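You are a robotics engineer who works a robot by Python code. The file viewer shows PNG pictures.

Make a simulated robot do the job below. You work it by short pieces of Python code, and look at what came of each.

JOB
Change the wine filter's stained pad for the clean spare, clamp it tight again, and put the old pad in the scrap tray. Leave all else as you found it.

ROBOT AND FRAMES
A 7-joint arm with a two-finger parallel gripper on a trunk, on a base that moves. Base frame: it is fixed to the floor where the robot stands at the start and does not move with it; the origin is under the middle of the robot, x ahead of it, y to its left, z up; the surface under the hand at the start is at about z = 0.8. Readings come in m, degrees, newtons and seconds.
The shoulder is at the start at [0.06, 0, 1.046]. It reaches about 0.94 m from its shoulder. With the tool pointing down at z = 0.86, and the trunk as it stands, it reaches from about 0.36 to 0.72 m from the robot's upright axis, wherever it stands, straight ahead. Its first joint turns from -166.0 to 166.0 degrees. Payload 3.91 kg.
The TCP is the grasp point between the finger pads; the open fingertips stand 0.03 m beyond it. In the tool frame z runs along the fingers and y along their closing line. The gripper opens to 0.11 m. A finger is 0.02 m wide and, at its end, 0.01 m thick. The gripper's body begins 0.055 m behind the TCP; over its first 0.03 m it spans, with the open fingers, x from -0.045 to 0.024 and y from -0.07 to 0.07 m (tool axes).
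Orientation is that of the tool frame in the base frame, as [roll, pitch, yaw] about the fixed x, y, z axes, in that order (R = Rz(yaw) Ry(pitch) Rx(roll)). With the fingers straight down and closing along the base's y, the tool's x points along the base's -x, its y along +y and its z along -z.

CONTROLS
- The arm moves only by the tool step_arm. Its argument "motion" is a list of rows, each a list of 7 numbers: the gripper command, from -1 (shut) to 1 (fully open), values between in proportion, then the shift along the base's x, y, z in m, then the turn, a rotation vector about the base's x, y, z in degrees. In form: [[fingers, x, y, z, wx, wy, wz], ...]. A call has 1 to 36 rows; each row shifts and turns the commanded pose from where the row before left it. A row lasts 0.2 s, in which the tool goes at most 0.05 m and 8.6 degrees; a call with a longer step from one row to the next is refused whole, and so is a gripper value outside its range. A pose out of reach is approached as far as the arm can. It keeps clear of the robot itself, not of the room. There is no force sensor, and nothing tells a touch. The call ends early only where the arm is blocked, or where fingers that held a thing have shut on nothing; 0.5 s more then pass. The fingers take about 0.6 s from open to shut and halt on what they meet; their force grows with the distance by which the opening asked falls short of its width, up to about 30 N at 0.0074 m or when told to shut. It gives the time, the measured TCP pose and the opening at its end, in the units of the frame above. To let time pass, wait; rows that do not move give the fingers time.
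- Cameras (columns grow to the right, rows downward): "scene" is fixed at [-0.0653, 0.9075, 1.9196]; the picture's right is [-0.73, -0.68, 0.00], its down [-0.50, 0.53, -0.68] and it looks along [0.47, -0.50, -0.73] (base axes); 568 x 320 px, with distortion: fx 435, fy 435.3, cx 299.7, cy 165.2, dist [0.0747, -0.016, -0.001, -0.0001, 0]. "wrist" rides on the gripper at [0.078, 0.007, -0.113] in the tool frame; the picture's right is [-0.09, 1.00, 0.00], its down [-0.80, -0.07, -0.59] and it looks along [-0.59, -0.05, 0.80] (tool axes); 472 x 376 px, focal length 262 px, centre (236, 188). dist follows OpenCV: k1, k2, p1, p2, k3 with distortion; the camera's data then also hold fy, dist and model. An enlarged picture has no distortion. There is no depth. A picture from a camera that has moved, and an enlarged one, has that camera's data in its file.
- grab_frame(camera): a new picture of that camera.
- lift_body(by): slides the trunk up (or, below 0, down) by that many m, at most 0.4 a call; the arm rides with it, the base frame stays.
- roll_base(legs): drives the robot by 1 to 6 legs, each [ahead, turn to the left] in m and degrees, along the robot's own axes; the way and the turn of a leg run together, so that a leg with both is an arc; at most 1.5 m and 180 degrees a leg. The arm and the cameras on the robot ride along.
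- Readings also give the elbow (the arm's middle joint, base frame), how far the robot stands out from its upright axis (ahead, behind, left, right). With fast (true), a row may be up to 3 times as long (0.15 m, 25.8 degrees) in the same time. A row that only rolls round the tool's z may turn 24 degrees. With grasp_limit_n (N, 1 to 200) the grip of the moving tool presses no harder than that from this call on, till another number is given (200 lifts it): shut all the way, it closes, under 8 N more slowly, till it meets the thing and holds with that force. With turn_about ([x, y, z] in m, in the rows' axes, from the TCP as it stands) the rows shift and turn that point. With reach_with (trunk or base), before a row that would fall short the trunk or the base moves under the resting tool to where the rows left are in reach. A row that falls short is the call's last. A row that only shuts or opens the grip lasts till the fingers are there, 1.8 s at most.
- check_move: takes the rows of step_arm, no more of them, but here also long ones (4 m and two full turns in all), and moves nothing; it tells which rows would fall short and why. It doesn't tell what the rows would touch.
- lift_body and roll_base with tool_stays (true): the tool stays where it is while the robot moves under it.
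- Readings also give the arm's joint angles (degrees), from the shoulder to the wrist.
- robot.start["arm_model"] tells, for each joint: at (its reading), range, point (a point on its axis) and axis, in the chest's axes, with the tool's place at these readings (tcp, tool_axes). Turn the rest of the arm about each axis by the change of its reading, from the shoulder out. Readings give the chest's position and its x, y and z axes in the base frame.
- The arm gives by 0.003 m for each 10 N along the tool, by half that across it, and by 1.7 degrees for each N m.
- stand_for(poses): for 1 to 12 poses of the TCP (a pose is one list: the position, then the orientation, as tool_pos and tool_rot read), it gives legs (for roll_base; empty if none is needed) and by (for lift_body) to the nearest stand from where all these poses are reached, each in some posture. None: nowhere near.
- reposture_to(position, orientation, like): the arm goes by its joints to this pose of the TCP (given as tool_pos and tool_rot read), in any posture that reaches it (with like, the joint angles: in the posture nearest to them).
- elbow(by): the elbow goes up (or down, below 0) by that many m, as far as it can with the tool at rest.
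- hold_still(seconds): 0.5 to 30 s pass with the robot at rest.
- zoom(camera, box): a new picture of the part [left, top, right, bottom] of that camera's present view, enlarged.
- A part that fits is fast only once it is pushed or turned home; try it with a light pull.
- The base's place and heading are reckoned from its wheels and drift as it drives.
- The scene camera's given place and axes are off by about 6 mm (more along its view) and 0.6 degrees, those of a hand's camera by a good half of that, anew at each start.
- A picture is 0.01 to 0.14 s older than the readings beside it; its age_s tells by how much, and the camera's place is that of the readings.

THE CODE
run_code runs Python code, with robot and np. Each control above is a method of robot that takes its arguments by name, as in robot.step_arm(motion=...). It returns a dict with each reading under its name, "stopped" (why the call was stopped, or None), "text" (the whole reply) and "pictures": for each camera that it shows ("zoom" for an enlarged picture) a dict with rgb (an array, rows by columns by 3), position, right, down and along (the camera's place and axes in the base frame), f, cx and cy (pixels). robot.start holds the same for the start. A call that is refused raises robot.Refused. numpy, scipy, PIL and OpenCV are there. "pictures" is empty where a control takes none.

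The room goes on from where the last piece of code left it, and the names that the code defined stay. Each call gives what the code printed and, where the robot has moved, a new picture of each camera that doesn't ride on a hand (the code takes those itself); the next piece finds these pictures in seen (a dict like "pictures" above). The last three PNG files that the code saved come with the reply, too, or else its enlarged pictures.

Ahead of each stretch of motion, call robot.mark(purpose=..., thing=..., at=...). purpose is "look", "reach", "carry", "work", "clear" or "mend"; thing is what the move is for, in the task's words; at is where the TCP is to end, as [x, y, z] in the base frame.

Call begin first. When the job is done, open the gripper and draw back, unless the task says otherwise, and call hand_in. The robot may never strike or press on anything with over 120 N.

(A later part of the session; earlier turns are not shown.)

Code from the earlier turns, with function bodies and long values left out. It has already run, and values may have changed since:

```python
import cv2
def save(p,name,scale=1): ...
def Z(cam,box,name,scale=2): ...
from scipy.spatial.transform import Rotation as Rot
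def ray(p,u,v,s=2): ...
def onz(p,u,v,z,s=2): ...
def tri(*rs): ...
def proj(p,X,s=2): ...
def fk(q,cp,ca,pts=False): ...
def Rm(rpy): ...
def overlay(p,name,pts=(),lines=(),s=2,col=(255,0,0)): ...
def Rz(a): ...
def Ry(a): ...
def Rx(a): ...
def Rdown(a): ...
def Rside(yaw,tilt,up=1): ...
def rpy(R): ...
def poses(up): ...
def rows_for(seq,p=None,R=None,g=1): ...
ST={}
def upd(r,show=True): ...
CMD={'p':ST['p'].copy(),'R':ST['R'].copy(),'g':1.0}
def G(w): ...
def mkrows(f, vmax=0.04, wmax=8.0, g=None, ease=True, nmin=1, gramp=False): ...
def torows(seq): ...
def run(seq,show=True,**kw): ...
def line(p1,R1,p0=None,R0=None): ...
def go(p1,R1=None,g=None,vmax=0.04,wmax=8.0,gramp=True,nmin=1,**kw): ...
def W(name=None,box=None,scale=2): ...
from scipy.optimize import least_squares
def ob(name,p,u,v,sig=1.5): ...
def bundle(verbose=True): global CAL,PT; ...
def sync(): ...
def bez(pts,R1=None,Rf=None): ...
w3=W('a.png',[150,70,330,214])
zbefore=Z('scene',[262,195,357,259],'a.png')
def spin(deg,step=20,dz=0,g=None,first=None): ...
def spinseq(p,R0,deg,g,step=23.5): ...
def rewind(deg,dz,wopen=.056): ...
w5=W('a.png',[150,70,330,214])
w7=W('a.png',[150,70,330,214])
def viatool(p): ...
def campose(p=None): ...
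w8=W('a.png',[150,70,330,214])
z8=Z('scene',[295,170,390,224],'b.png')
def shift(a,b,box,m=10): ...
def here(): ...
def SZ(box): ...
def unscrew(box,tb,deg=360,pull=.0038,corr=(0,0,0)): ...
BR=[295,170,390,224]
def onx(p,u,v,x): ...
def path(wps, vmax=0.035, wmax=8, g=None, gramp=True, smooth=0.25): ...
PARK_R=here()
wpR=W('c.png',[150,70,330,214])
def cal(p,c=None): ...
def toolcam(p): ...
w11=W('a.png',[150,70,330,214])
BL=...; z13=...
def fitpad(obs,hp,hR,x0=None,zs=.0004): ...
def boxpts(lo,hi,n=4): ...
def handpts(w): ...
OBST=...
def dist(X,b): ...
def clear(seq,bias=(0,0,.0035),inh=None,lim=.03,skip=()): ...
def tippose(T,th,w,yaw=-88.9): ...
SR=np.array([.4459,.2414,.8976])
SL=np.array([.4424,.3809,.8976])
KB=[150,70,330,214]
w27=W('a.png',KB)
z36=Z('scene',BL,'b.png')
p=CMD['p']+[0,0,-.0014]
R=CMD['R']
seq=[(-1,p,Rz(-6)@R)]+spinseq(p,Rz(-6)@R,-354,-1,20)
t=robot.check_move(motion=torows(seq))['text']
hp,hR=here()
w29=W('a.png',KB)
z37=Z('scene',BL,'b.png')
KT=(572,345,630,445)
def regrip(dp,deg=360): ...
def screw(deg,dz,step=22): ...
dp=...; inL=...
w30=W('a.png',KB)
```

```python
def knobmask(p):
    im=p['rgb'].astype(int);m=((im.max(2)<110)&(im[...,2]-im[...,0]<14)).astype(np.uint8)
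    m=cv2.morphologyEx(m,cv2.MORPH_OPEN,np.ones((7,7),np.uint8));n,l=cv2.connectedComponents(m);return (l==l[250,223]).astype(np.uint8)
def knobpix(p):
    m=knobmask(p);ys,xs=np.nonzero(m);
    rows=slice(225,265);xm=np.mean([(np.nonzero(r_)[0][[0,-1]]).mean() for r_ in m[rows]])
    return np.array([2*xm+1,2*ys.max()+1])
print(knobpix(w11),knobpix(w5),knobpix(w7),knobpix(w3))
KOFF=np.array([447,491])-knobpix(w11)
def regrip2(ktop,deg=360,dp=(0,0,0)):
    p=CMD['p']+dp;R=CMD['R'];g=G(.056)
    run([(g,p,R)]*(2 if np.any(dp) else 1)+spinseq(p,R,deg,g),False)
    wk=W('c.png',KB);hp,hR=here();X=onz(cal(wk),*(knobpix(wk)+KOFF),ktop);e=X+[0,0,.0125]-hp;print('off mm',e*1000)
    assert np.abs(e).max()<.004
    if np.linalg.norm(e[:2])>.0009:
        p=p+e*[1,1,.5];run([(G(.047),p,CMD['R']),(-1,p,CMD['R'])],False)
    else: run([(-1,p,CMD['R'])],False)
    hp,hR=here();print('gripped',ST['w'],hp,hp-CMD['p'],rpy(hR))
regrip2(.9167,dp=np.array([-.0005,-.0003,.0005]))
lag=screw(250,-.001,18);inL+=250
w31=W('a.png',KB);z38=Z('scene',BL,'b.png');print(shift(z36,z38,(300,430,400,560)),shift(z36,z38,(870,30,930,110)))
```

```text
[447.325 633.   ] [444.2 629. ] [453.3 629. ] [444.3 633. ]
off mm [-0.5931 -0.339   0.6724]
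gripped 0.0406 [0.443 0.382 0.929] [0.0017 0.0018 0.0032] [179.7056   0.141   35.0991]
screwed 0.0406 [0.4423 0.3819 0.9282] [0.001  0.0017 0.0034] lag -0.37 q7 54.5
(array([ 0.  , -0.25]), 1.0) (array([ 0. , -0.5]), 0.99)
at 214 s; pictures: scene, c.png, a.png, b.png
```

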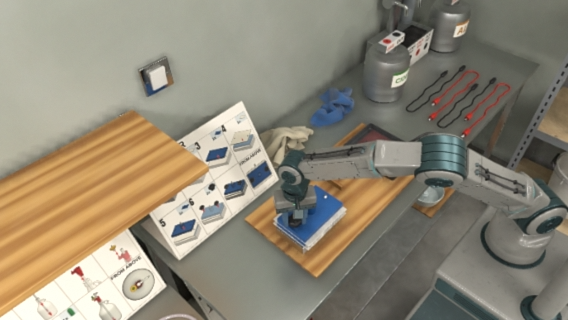

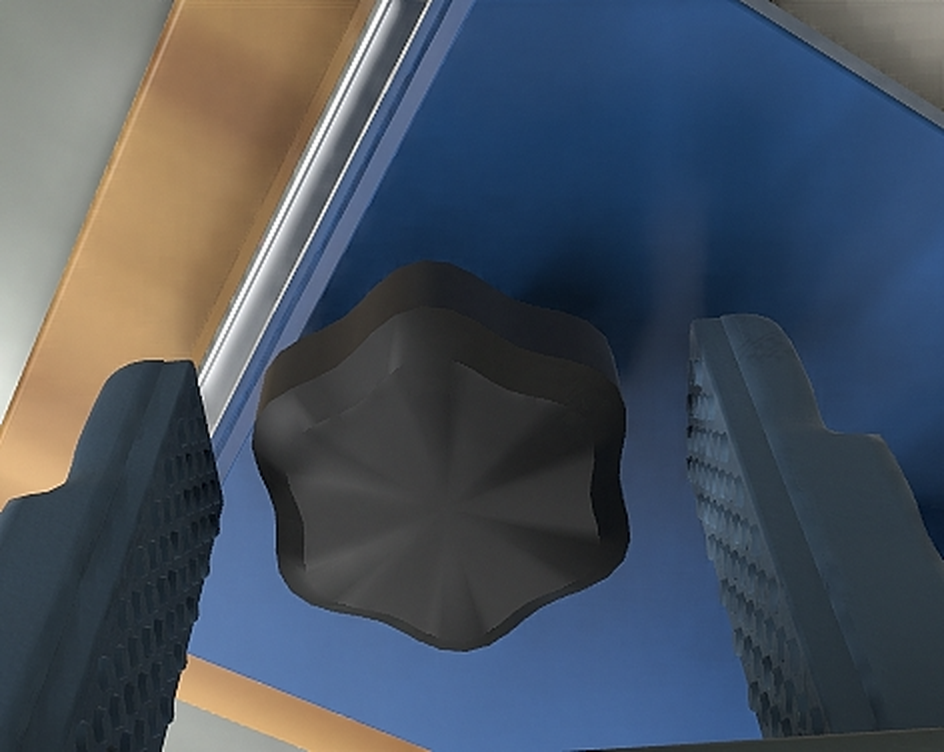

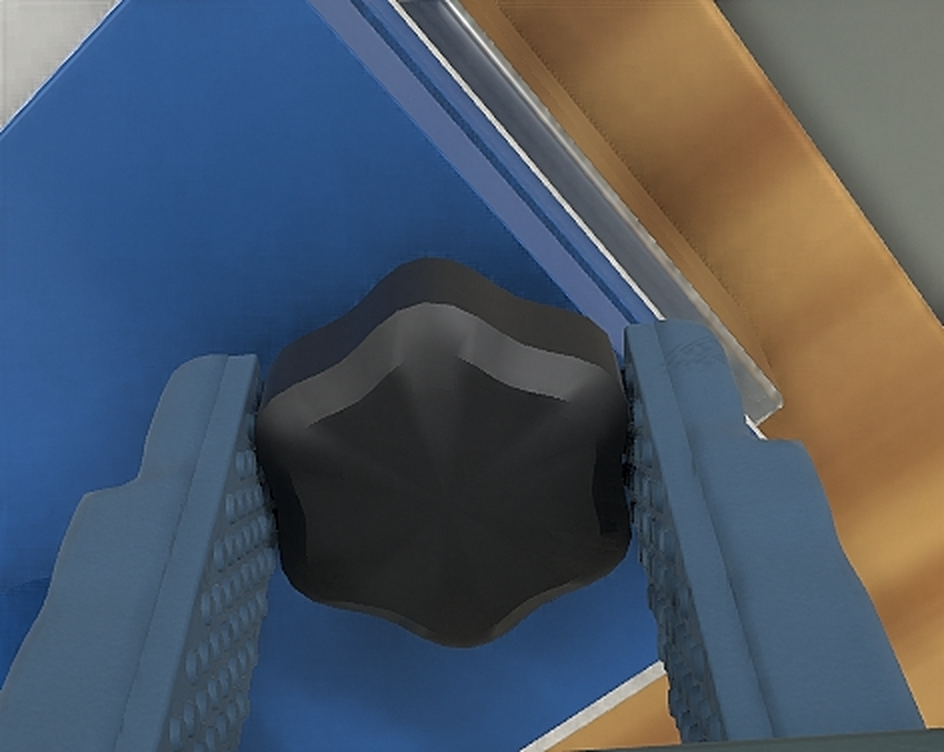

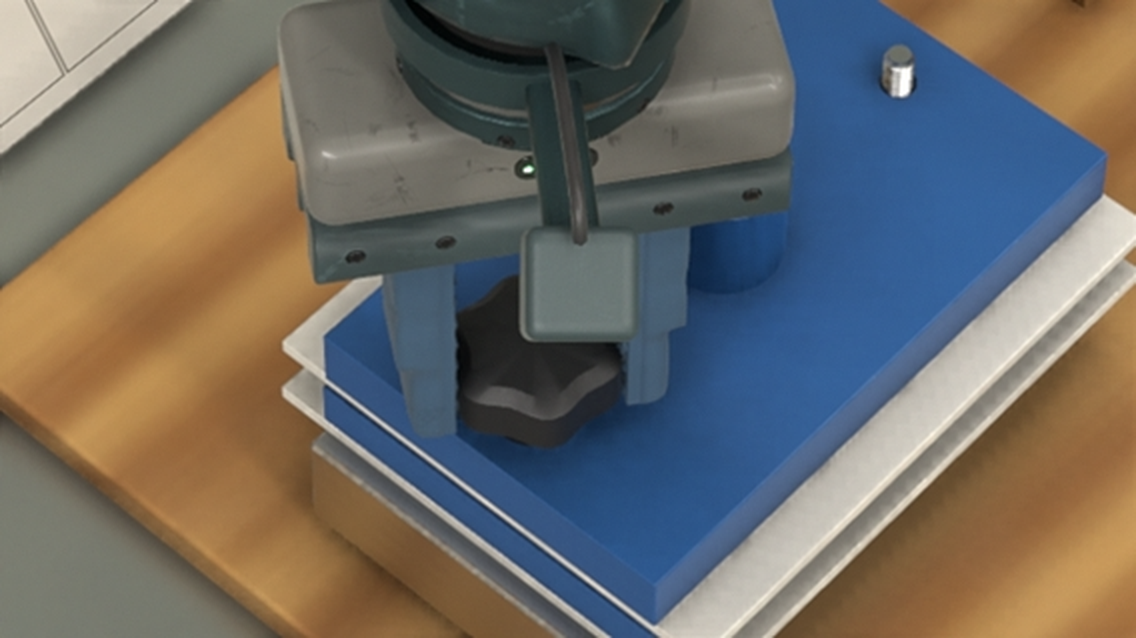

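```python
def knobang(p,zt=.0152):
    m=knobmask(p);cs=max(cv2.findContours(m,cv2.RETR_EXTERNAL,cv2.CHAIN_APPROX_NONE)[0],key=len)[:,0]
    cs=cs[cs[:,1]>cs[:,1].max()-42]
    tc=cal(toolcam(p));X=np.array([onz(tc,u+.5,v+1,zt,1)[:2] for u,v in cs])
    def res(x):
        d=X-x[:2];return np.hypot(*d.T)-(.0204+.0013*np.cos(6*(np.arctan2(d[:,1],d[:,0])-x[2])))
    s=least_squares(res,[0,0,0],x_scale=[.001,.001,.1],loss='soft_l1',f_scale=.0002);return np.degrees(s.x[2]).round(1)
def tight(step,box,ref,tbs,dz=0):
    p=CMD['p']+[0,0,dz];R=CMD['R'];n=int(np.ceil(step/6))
    run([(-1,p,Rz(-step*(i+1)/n)@R) for i in range(n)],False)
    hp,hR=here();lag=Rot.from_matrix(hR@CMD['R'].T).as_rotvec(degrees=True)[2]
    wk=W('a.png',KB);zz=Z('scene',box,'b.png');sh=[shift(ref,zz,t)[0] for t in tbs];ka=knobang(wk)
    print('yaw',rpy(hR)[2].round(1),'lag',lag.round(2),'w',ST['w'],'z',hp[2].round(4),'knob',ka,'filter',sh,'q7',ST['q'][6])
    return lag,ka,np.abs(sh).max()
k0=knobang(w31);print(k0,knobang(w30),knobang(w29),knobang(w27))
TBL=[(290,440,400,560),(870,30,930,110)]
for i in range(5):
    lag,ka,sh=tight(18,BL,z38,TBL,-.002 if i==0 else 0);inL+=18
    if lag>.45 or abs(ka-k0)>2.5 or sh>1.5 or ST['w']>.0411: break
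print(inL)
```

```text
-1.3 -1.9 -1.2 -1.8
yaw 126.6 lag -0.38 w 0.0406 z 0.9276 knob -1.1 filter [array([0., 0.]), array([0., 0.])] q7 70.9
yaw 108.5 lag -0.46 w 0.0406 z 0.928 knob -1.1 filter [array([0., 0.]), array([0., 0.])] q7 86.4
yaw 90.4 lag -0.63 w 0.0406 z 0.9279 knob -1.3 filter [array([0., 0.]), array([0., 0.])] q7 103.0
yaw 72.6 lag -0.37 w 0.0405 z 0.9279 knob -1.6 filter [array([0., 0.]), array([0.25, 0.  ])] q7 119.2
yaw 54.6 lag -0.39 w 0.0405 z 0.9273 knob -1.4 filter [array([0., 0.]), array([ 0.  , -0.25])] q7 135.4
1420
at 219 s; pictures: scene, a.png, b.png
```

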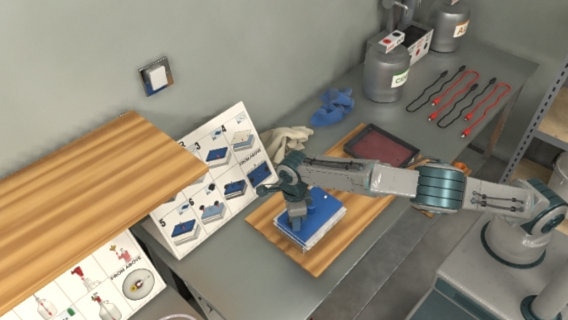

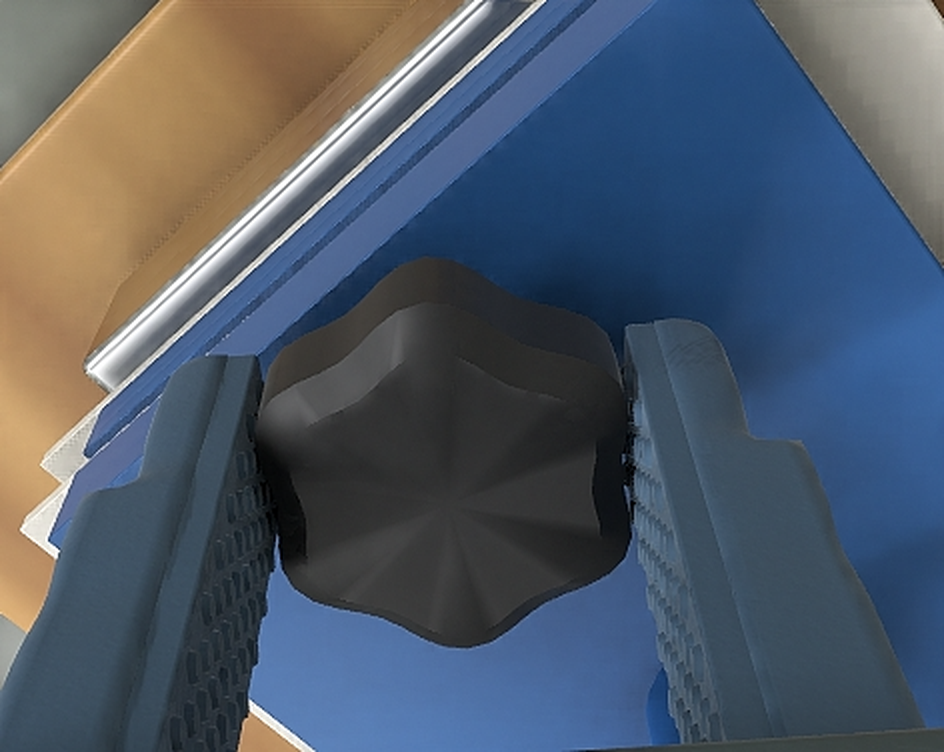

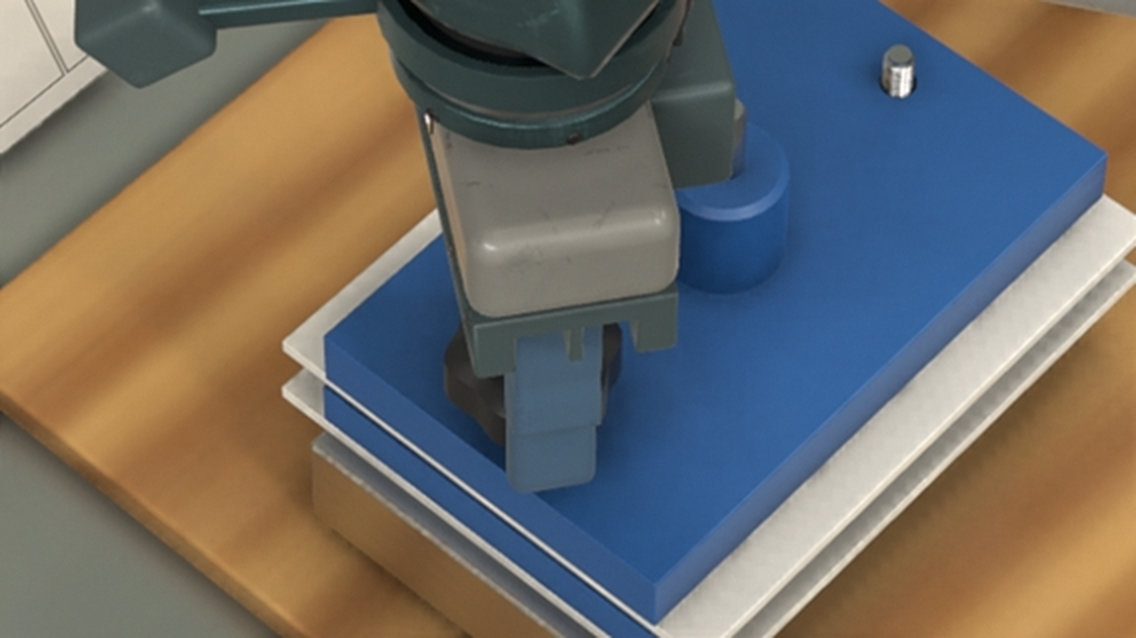

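```python
for i in range(2):
    lag,ka,sh=tight(15,BL,z38,TBL);inL+=15
    if lag>.3 or abs(ka-k0)>2.5 or sh>1.5 or ST['w']>.0411: break
print(inL)
```

```text
yaw 39.8 lag -0.21 w 0.0405 z 0.9272 knob -1.4 filter [array([0., 0.]), array([0., 0.])] q7 149.1
yaw 25.1 lag 0.12 w 0.0405 z 0.9276 knob -1.5 filter [array([-0.25, -0.25]), array([ 0.  , -0.25])] q7 162.8
1450
at 221 s; pictures: scene, a.png, b.png
```

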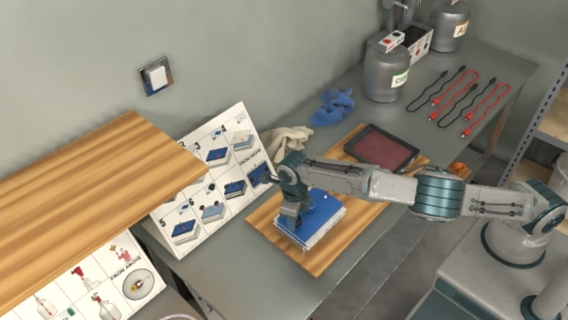

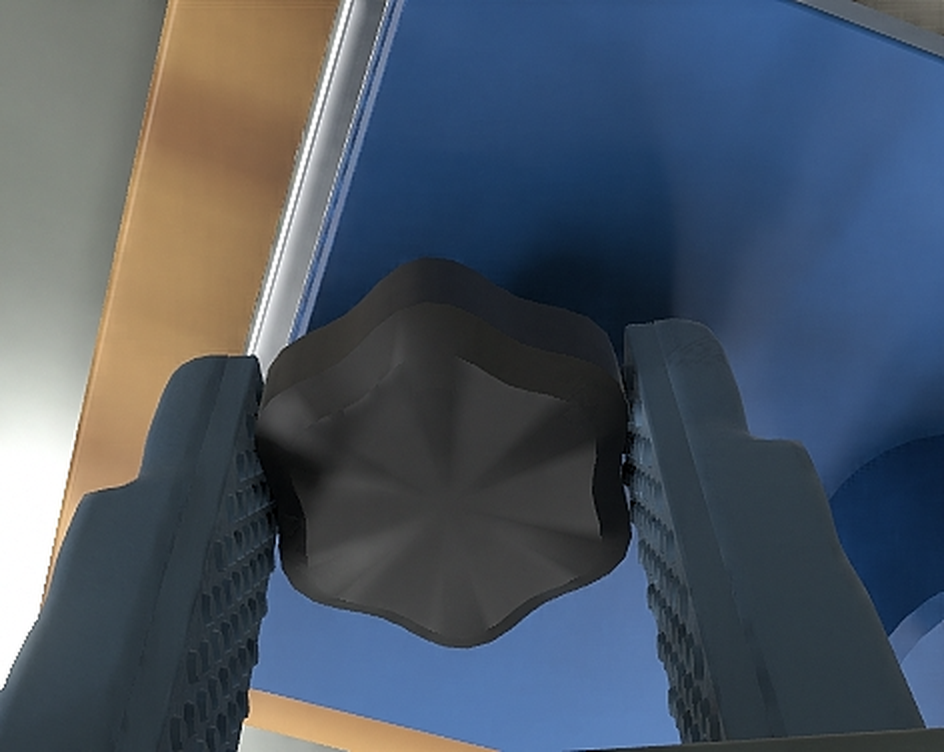

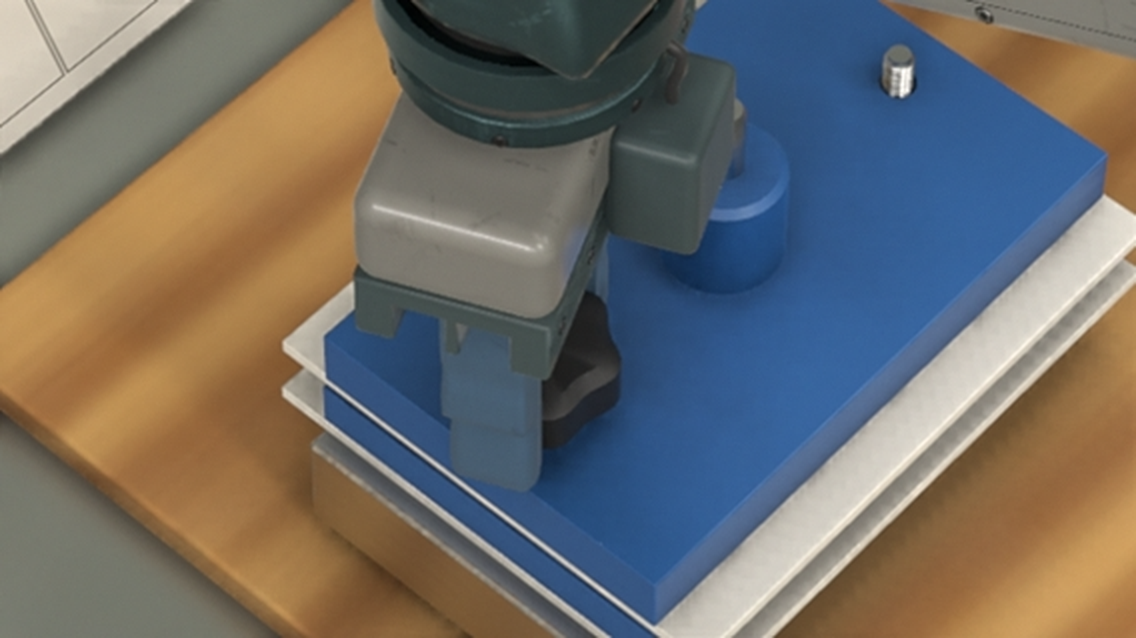

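```python
AL=rpy(here()[1])[2]-180;print(AL)
g=G(.056)
robot.mark(purpose='clear',thing="filter's left clamp knob",at=[.442,.381,.97])
run([(g,CMD['p']+[0,0,.002],CMD['R']),(g,CMD['p']+[0,0,.003],CMD['R'])])
B=np.array([.0016,.0005,.002]);PK=PARK_R[0]
seq=path([([.442,.381,.975],Rdown(-130)),([.50,.33,1.0],Rdown(-30)),(PK-B+[0,0,.10],Rdown(75)),(PK-B+[0,0,.04],Rdown(90)),(PK-B,Rdown(90))],vmax=.022,wmax=8.5)
t=robot.check_move(motion=torows(seq))['text'];print(len(seq),t);clear(seq,bias=B,skip=('knobs',));assert t.startswith('every')
robot.mark(purpose='reach',thing="filter's right clamp knob",at=[float(v) for v in PK])
r=run(seq);hp,hR=here();print(hp-PK,rpy(hR))
w32=W('a.png',KB);z39=Z('scene',[262,195,357,259],'b.png')
print(shift(wpR,w32,(250,230,640,650),m=20),'L knob vs start',shift(zbefore,z39,(340,180,500,340)),'plate',shift(zbefore,z39,(470,430,540,480)),'base',shift(zbefore,z39,(225,320,300,430)))
```

```text
-154.88237972667957
t 221.1 p [0.4433 0.3802 0.9285] rot [179.7, 0.2, 24.5] w 0.0556 q [-70.1  56.6 -57.9  79.6  48.8  69.  163.3] trunk [-0.491, 0.119]  
   err mm [2.  0.  2.7] deg [-0.36  0.06 -0.5 ]
33 every row is in reach
{('lowf', 'studL'): (0.0237, 0), ('lowf', 'plate'): (0.02, 0), ('lowf', 'boss'): (0.0216, 9), ('lowf', 'board'): (0.0128, 32), ('body', 'plate'): (0.0242, 32), ('lowf', 'table'): (0.0247, 32)}
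t 228.1 p [0.5691 0.2436 0.851 ] rot [179.4, -0.1, -90.3] w 0.0556 q [-27.1  55.8 -10.9  68.2  11.   56.  -74.8] trunk [-0.491, 0.119]  
   err mm [ 0.4221 -0.8122  0.7297] deg [-0.1  0.6 -0.3]
[-0.001  -0.0007 -0.0011] [179.4193  -0.025  -90.3066]
(array([-20.5,  19. ]), 0.99) L knob vs start (array([-2.  , -2.75]), 0.78) plate (array([-20., -14.]), 0.27) base (array([-0.25,  1.5 ]), 0.94)
at 228 s; pictures: scene, a.png, b.png
```

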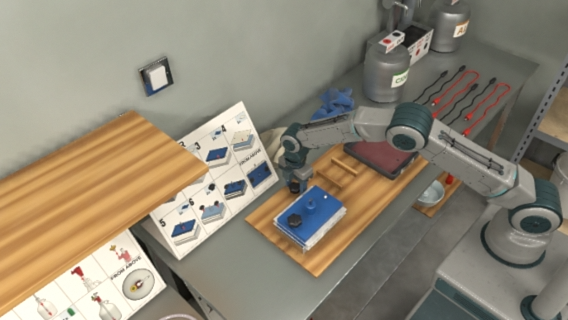

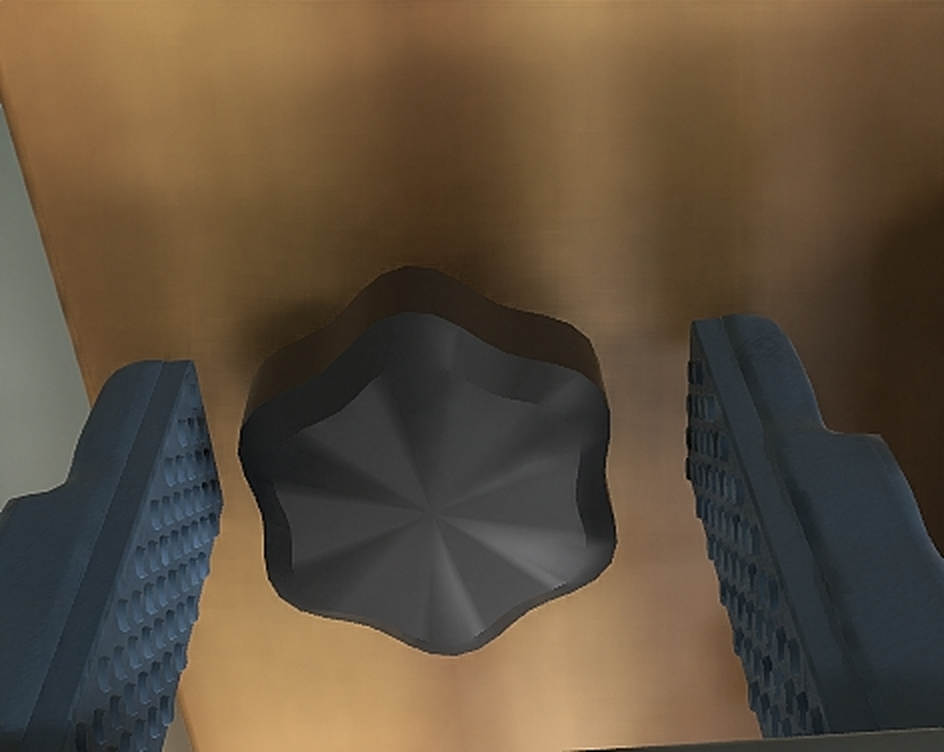

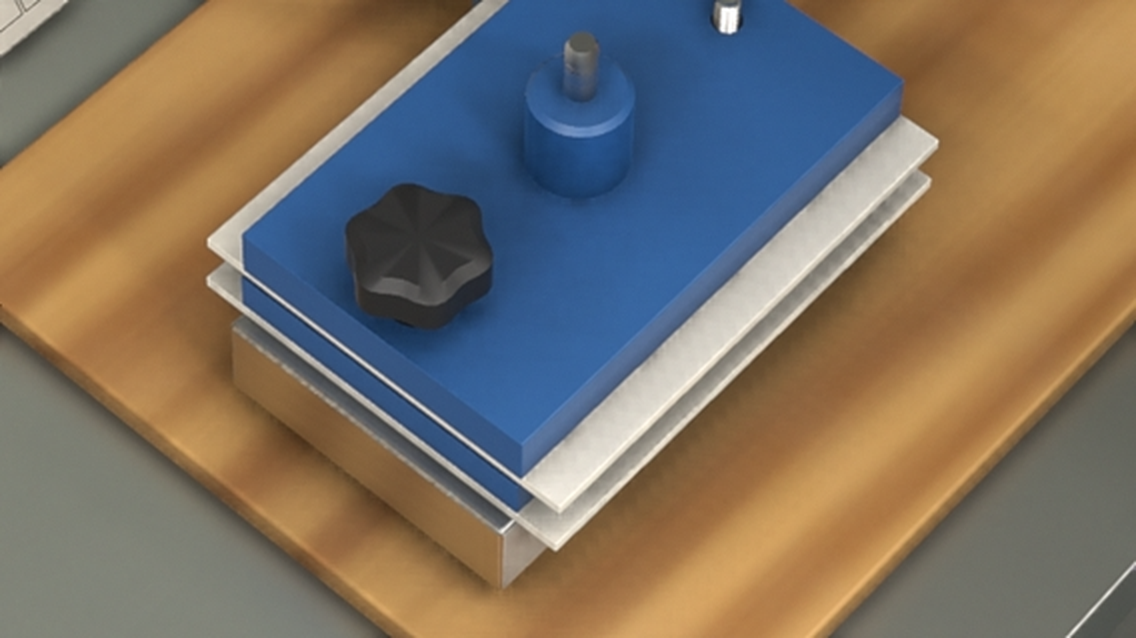

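```python
e=onz(cal(w32),431,514,.8393)+[0,0,.0125]-hp;print(e*1000)
p=CMD['p']+[.0017,.0013,.001];R=CMD['R']
r=run([(G(.047),p,R),(-1,p,R)])
robot.mark(purpose='carry',thing="filter's right clamp knob",at=[.4455,.2415,.933])
B=np.array([0.0005,.001,.0025]);pg=np.array([.4455,.2415,.9455])
seq=path([([.568,.245,.945],Rdown(110)),([.50,.242,.965],Rdown(170)),(pg-B+[0,0,.018],Rdown(203)),(pg-B,Rdown(205))],vmax=.022,wmax=8.3)
t=robot.check_move(motion=torows(seq))['text'];print(len(seq),t);assert t.startswith('every')
print(min(dist(boxpts((-.022,-.022,-.042),(.022,.022,-.012))+s[1]+B,OBST[k]) for s in seq for k in ('boss','plate','filter')));clear(seq,bias=B,skip=('knobs','spare'))
r=run(seq);hp,hR=here();print(hp,rpy(hR),hp+hR@[0,0,.042]-SR)
w33=W('a.png',KB);z40=Z('scene',BR,'b.png')
print(shift(z8,z40,(400,255,458,335),m=25),proj(cal(z40),SR+[0,0,.02+hp[2]-.9324])-proj(cal(z40),SR+[0,0,.02]),knobpix(w33),knobpix(w8),knobpix(w27))
```

```text
[1.5592 1.5767 0.6468]
t 229.1 p [0.5707 0.2458 0.8542] rot [179.4, 0.1, -90.4] w 0.0406 q [-27.1  55.9 -10.8  67.6  11.   56.4 -74.7] trunk [-0.491, 0.119]  
   err mm [0.3221 0.0878 2.9297] deg [ 0.1  0.6 -0.4]
17 every row is in reach
0.01649999999999996
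{('lowf', 'board'): (0.0251, 0), ('lowf', 'studR'): (0.0185, 16), ('lowf', 'plate'): (0.0295, 16)}
t 233.2 p [0.4467 0.2401 0.9457] rot [179.8, 0.1, 25.0] w 0.0406 q [ -12.1   32.9   19.    96.9  -13.7   51.1 -168.3] trunk [-0.491, 0.119]  
   err mm [ 1.7 -0.4  2.7] deg [-0.22  0.01  0.  ]
[0.4466 0.2412 0.9456] [179.862    0.1589  25.0426] [ 0.0006 -0.0003  0.006 ]
(array([ 9.25, 11.5 ]), 0.45) [  2.6753 -33.4808] [442.3 641. ] [442.475 633.   ] [438.475 639.   ]
at 233 s; pictures: scene, a.png, b.png
```

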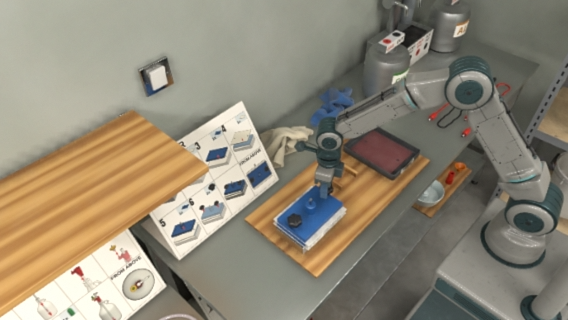

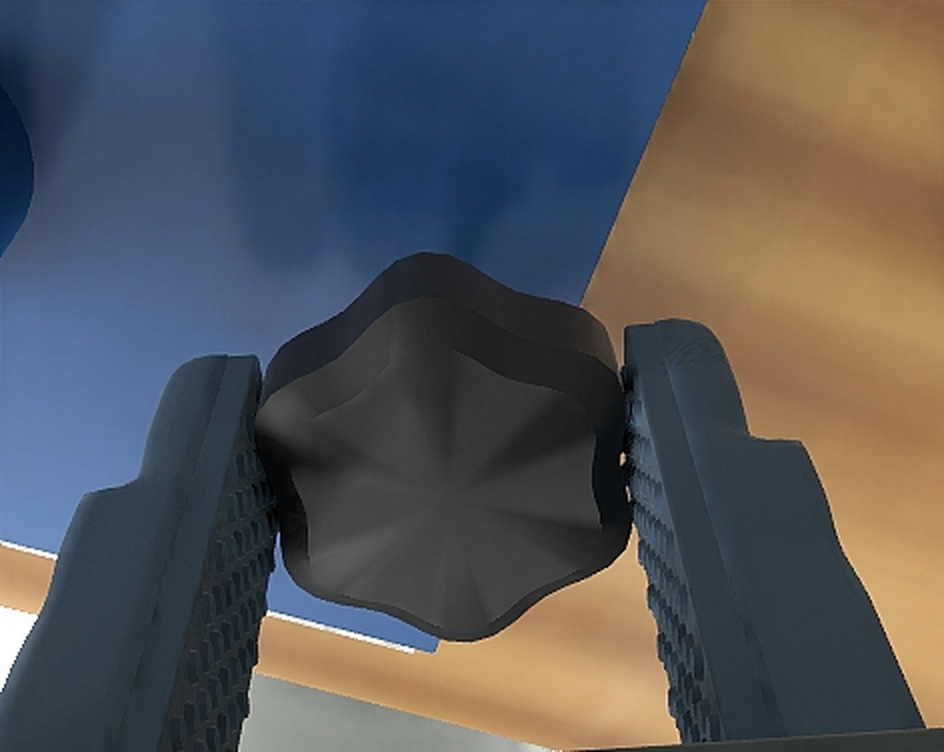

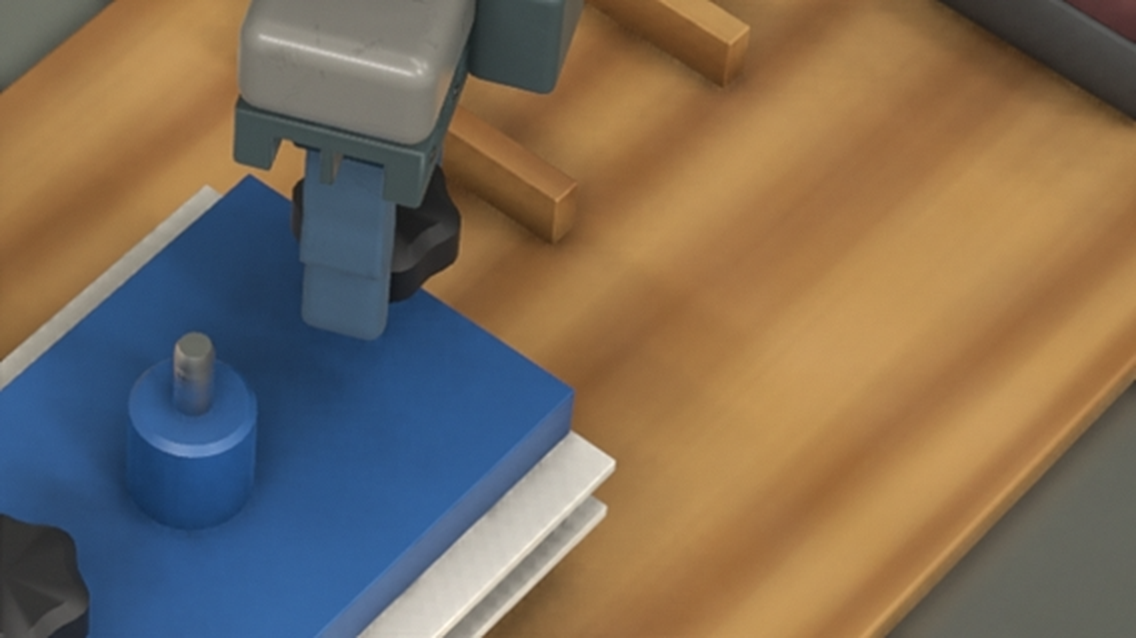

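```python
p=CMD['p']+[.0003,.0004,0];R=CMD['R']
r=run([(-1,p+[0,0,-z],R) for z in (.001,.004,.007,.010,.013,.015)]);hp,hR=here();print(hp,rpy(hR),hp+hR@[0,0,.042]-SR)
w34=W('a.png',KB);z41=Z('scene',BR,'b.png');print(shift(z8,z41,(396,285,450,340),m=10))
```

```text
t 234.7 p [0.4465 0.2422 0.9332] rot [179.8, 0.1, 25.0] w 0.0406 q [  -7.    35.4   26.3   97.2  -19.9   50.7 -163.5] trunk [-0.491, 0.119]  
   err mm [1.2 1.3 5.2] deg [-0.22  0.01  0.  ]
[0.4463 0.2419 0.9334] [179.8224   0.1681  24.9755] [ 0.0004  0.0004 -0.0062]
(array([-5.5 ,  1.25]), 0.92)
at 235 s; pictures: scene, a.png, b.png
```

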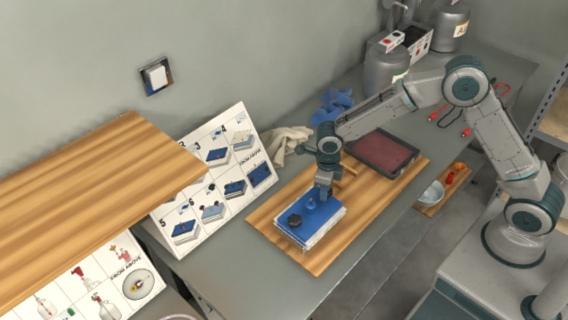

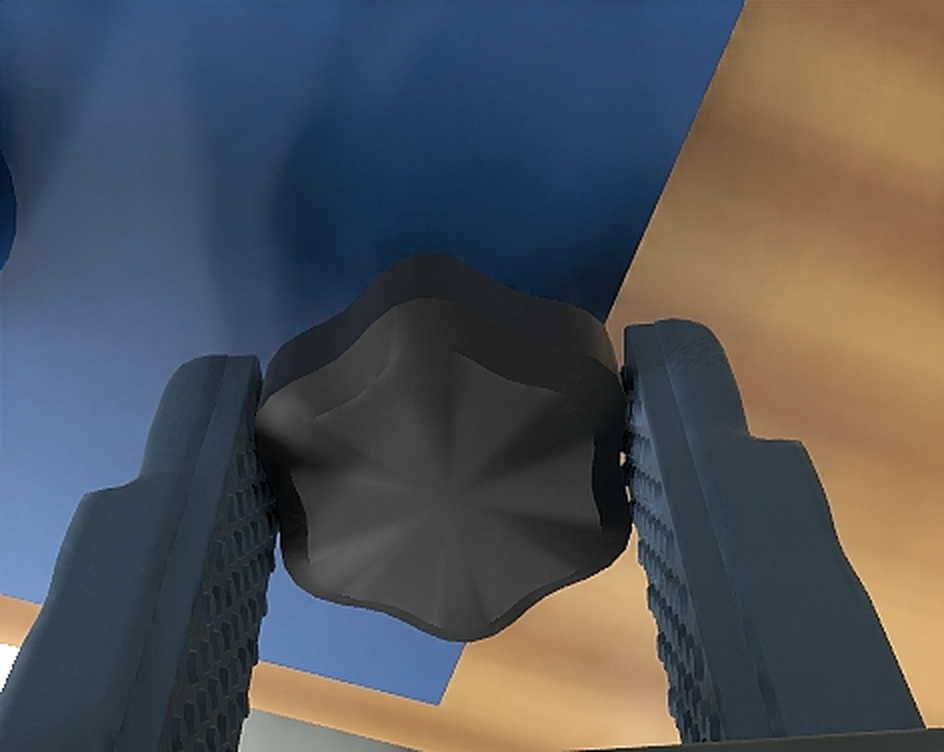

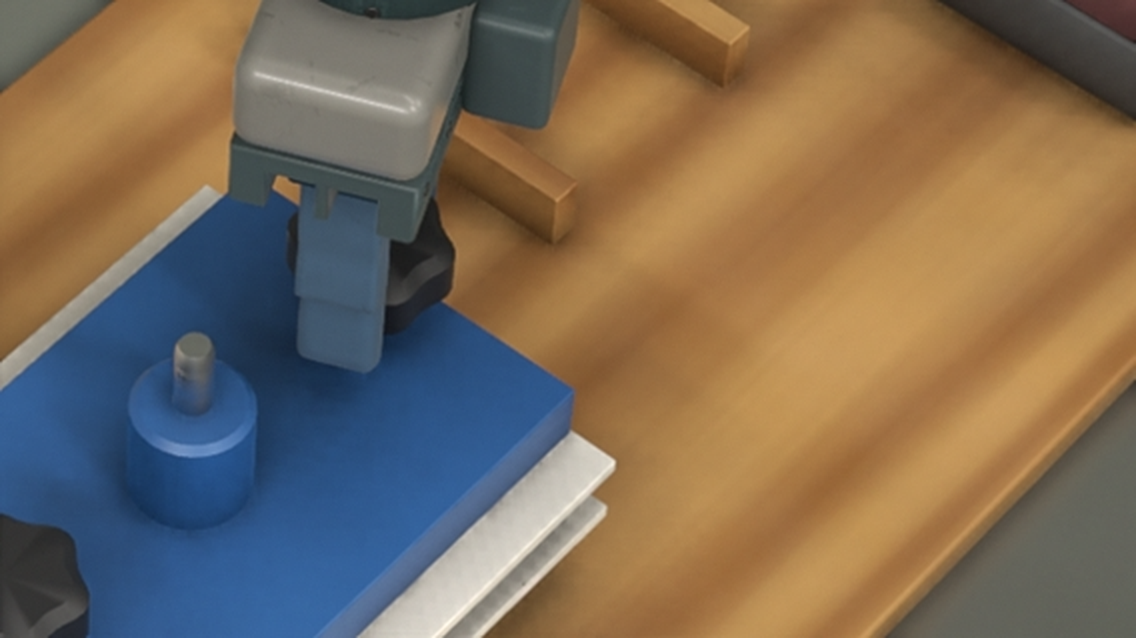

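```python
robot.mark(purpose='work',thing="filter's right clamp knob",at=[.4455,.2415,.927])
lag=screw(360,-.001,20);inR=360
TBR=[(520,360,630,530),(120,320,270,420)]
zz=Z('scene',BR,'b.png');sh=shift(z41,zz,(290,290,392,380));print(inR,sh,[shift(z41,zz,t) for t in TBR])
assert sh[0][1]>1 and lag<1
dp=np.array([0,0,.0018])
for i in range(2):
    regrip2(.9155+(1480-inR)/360*.00125,dp=dp);dp=np.zeros(3)
    a=SZ(BR);lag=screw(360,-.0013);inR+=360
    zz=Z('scene',BR,'b.png');print(inR,shift(a,zz,(290,290,392,390)),[shift(z41,zz,t) for t in TBR])
    if lag>.8 or abs(ST['w']-.0405)>.0007: break
w35=W('a.png',KB)
```

```text
screwed 0.0406 [0.4467 0.2416 0.9316] [0.0014 0.0007 0.0046] lag -0.1 q7 146.1
360 (array([-0.25,  2.75]), 0.99) [(array([ 0.  , -0.25]), 1.0), (array([-0.25,  0.25]), 0.98)]
off mm [-0.5247 -0.692   0.9262]
gripped 0.0405 [0.4469 0.2419 0.9313] [0.0016 0.001  0.0025] [179.7606   0.079   24.9106]
screwed 0.0405 [0.4463 0.2421 0.9294] [0.001  0.0012 0.0019] lag -0.42 q7 146.6
720 (array([-0.5 ,  2.75]), 0.99) [(array([-0.25, -0.25]), 1.0), (array([-0.25,  0.25]), 0.98)]
off mm [-0.8358 -0.0721  0.8563]
gripped 0.0406 [0.446  0.2411 0.9305] [0.0007 0.0002 0.003 ] [179.9093   0.1069  24.7347]
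screwed 0.0406 [0.4461 0.2418 0.9295] [0.0008 0.0009 0.0033] lag -0.37 q7 146.0
1080 (array([-0.25,  2.75]), 0.99) [(array([-0.25, -0.5 ]), 1.0), (array([-0.25,  0.25]), 0.98)]
at 258 s; pictures: scene, c.png, b.png, a.png
```

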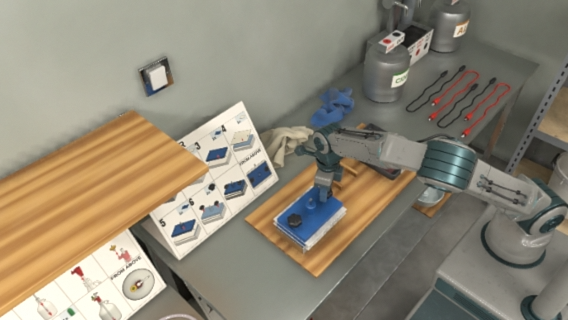

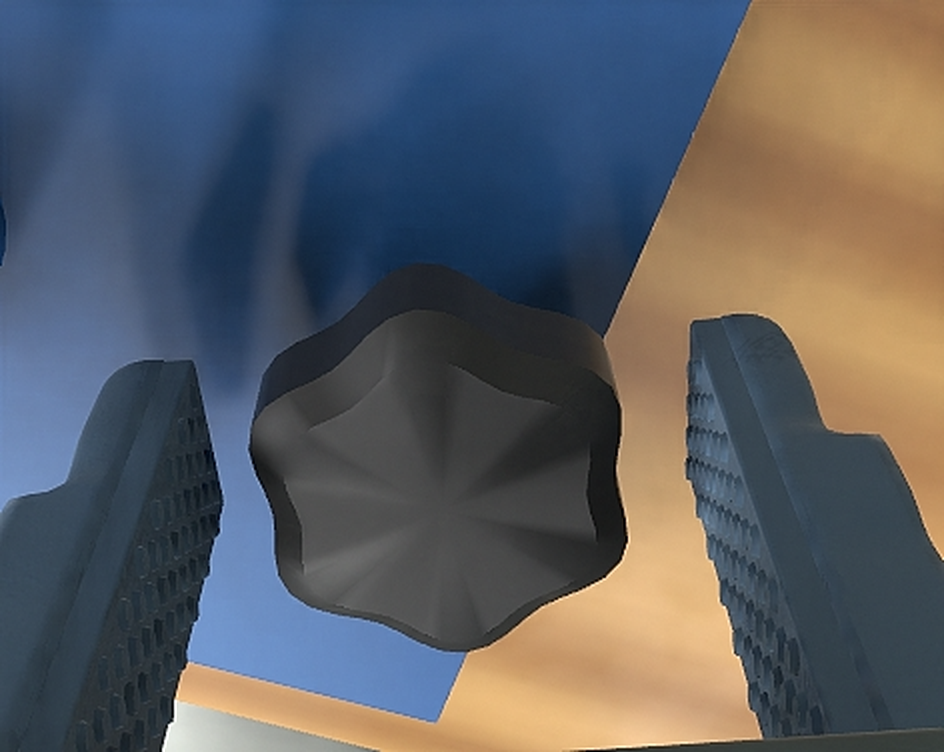

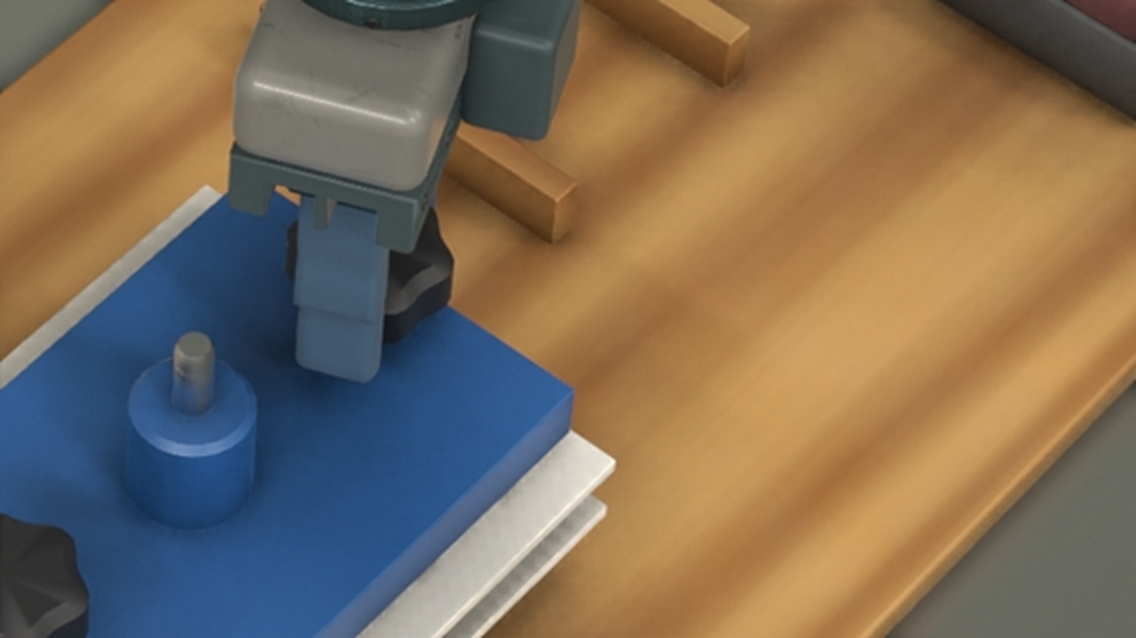

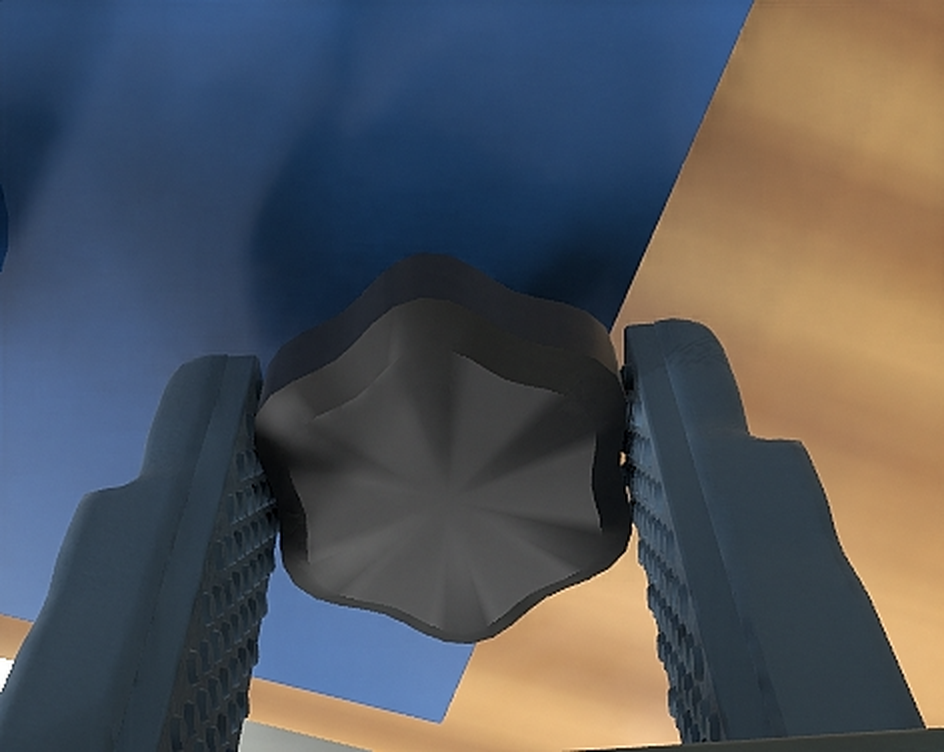

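```python
regrip2(.917)
lag=screw(315,-.0012,18);inR+=315
w36=W('a.png',KB);z42=Z('scene',BR,'b.png');k0=knobang(w36);print(k0,[shift(z41,z42,t) for t in TBR])
TBR=[(520,360,630,530),(120,400,270,540)]
if lag<.4:
  for i in range(3):
    lag,ka,sh=tight(20,BR,z42,TBR,-.002 if i==0 else 0);inR+=20
    if lag>.6 or abs(ka-k0)>2.5 or sh>1.5 or ST['w']>.0411: break
print(inR)
```

```text
off mm [ 0.2553  0.0048 -0.311 ]
gripped 0.0405 [0.4468 0.2418 0.9297] [0.0015 0.0009 0.0035] [179.8608   0.0481  24.6787]
screwed 0.0405 [0.4463 0.2421 0.9287] [0.001  0.0012 0.0037] lag -0.53 q7 106.9
-2.3 [(array([ 0. , -0.5]), 0.99), (array([-0.5,  0. ]), 0.98)]
yaw 49.6 lag -0.41 w 0.0405 z 0.929 knob -1.7 filter [array([0., 0.]), array([0., 0.])] q7 123.9
yaw 29.7 lag -0.28 w 0.0405 z 0.9292 knob -2.0 filter [array([0., 0.]), array([0., 0.])] q7 141.6
yaw 10.0 lag -0.04 w 0.0405 z 0.9287 knob -1.4 filter [array([-0.25,  0.  ]), array([0., 0.])] q7 159.5
1455
at 271 s; pictures: scene, c.png, a.png, b.png
```

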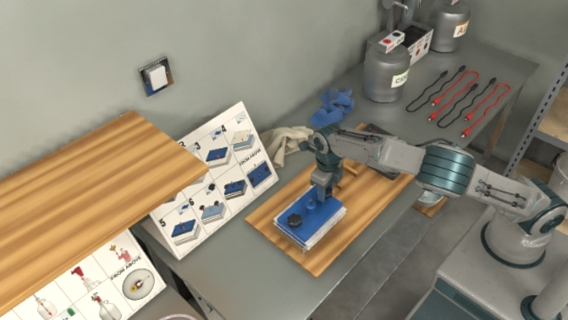

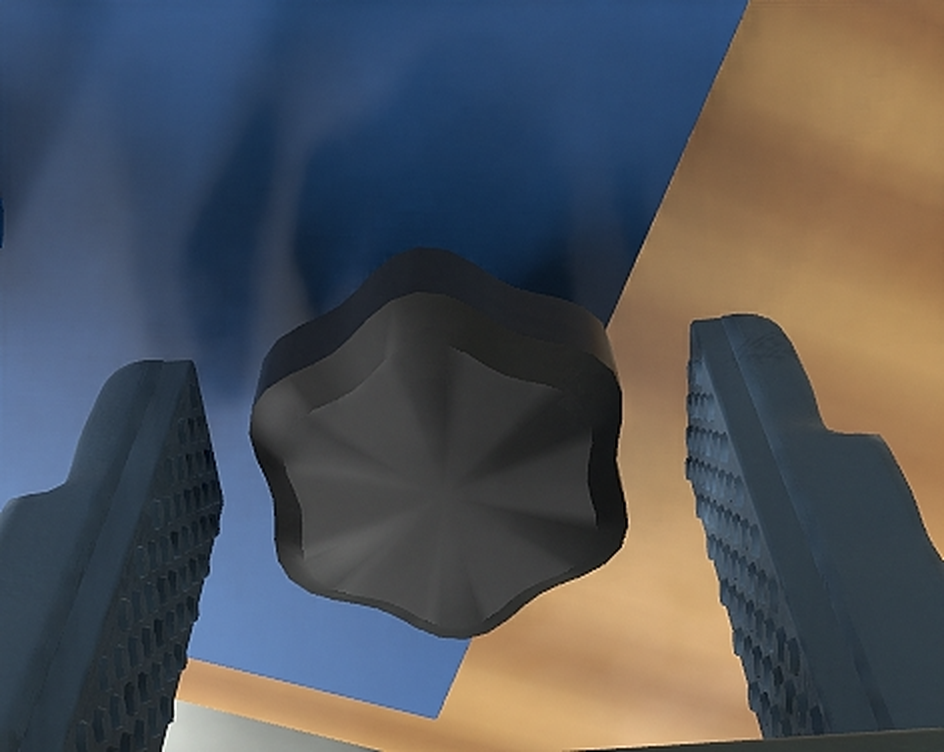

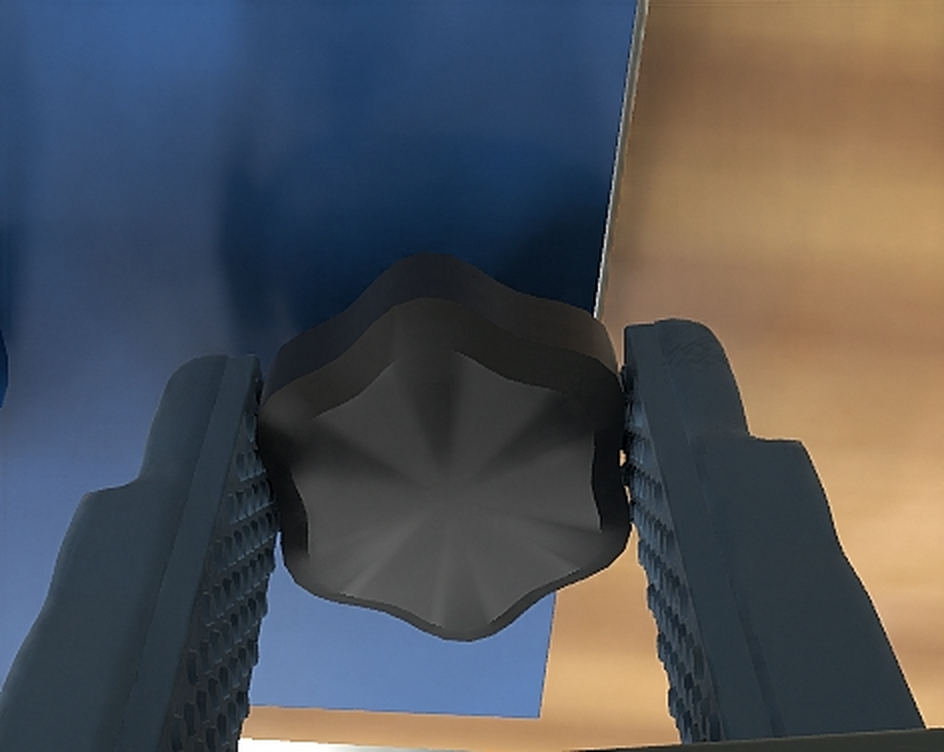

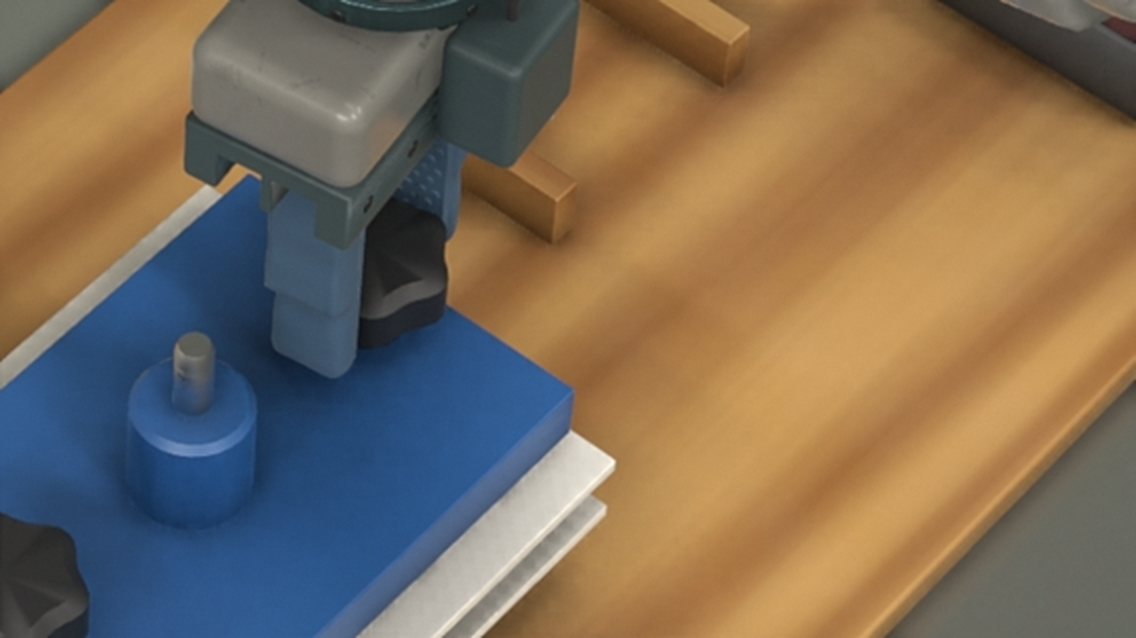

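```python
regrip2(.9157,deg=240,dp=np.array([0,0,.0025]))
w37=W('a.png',KB);z43=Z('scene',BR,'b.png');k0=knobang(w37);lag0=Rot.from_matrix(here()[1]@CMD['R'].T).as_rotvec(degrees=True)[2];print(k0,lag0,[shift(z42,z43,t) for t in TBR])
for i in range(6):
    lag,ka,sh=tight(12,BR,z43,TBR,-.003 if i==0 else 0);inR+=12
    if lag>.9 or abs(ka-k0)>2.5 or sh>1.5 or ST['w']>.0411: break
print(inR)
```

```text
off mm [-1.8125 -0.7099  0.529 ]
gripped 0.0404 [0.446  0.2426 0.9284] [0.0025 0.0024 0.0027] [ 179.775     0.2021 -110.416 ]
-2.6 -0.4156395769470758 [(array([0.  , 0.25]), 0.99), (array([0., 0.]), 0.99)]
yaw -121.4 lag 0.63 w 0.0404 z 0.9281 knob -2.7 filter [array([0., 0.]), array([0., 0.])] q7 -38.8
yaw -133.6 lag 0.35 w 0.0398 z 0.9278 knob -10.8 filter [array([0.  , 0.25]), array([0., 0.])] q7 -28.1
1479
at 276 s; pictures: scene, c.png, a.png, b.png
```

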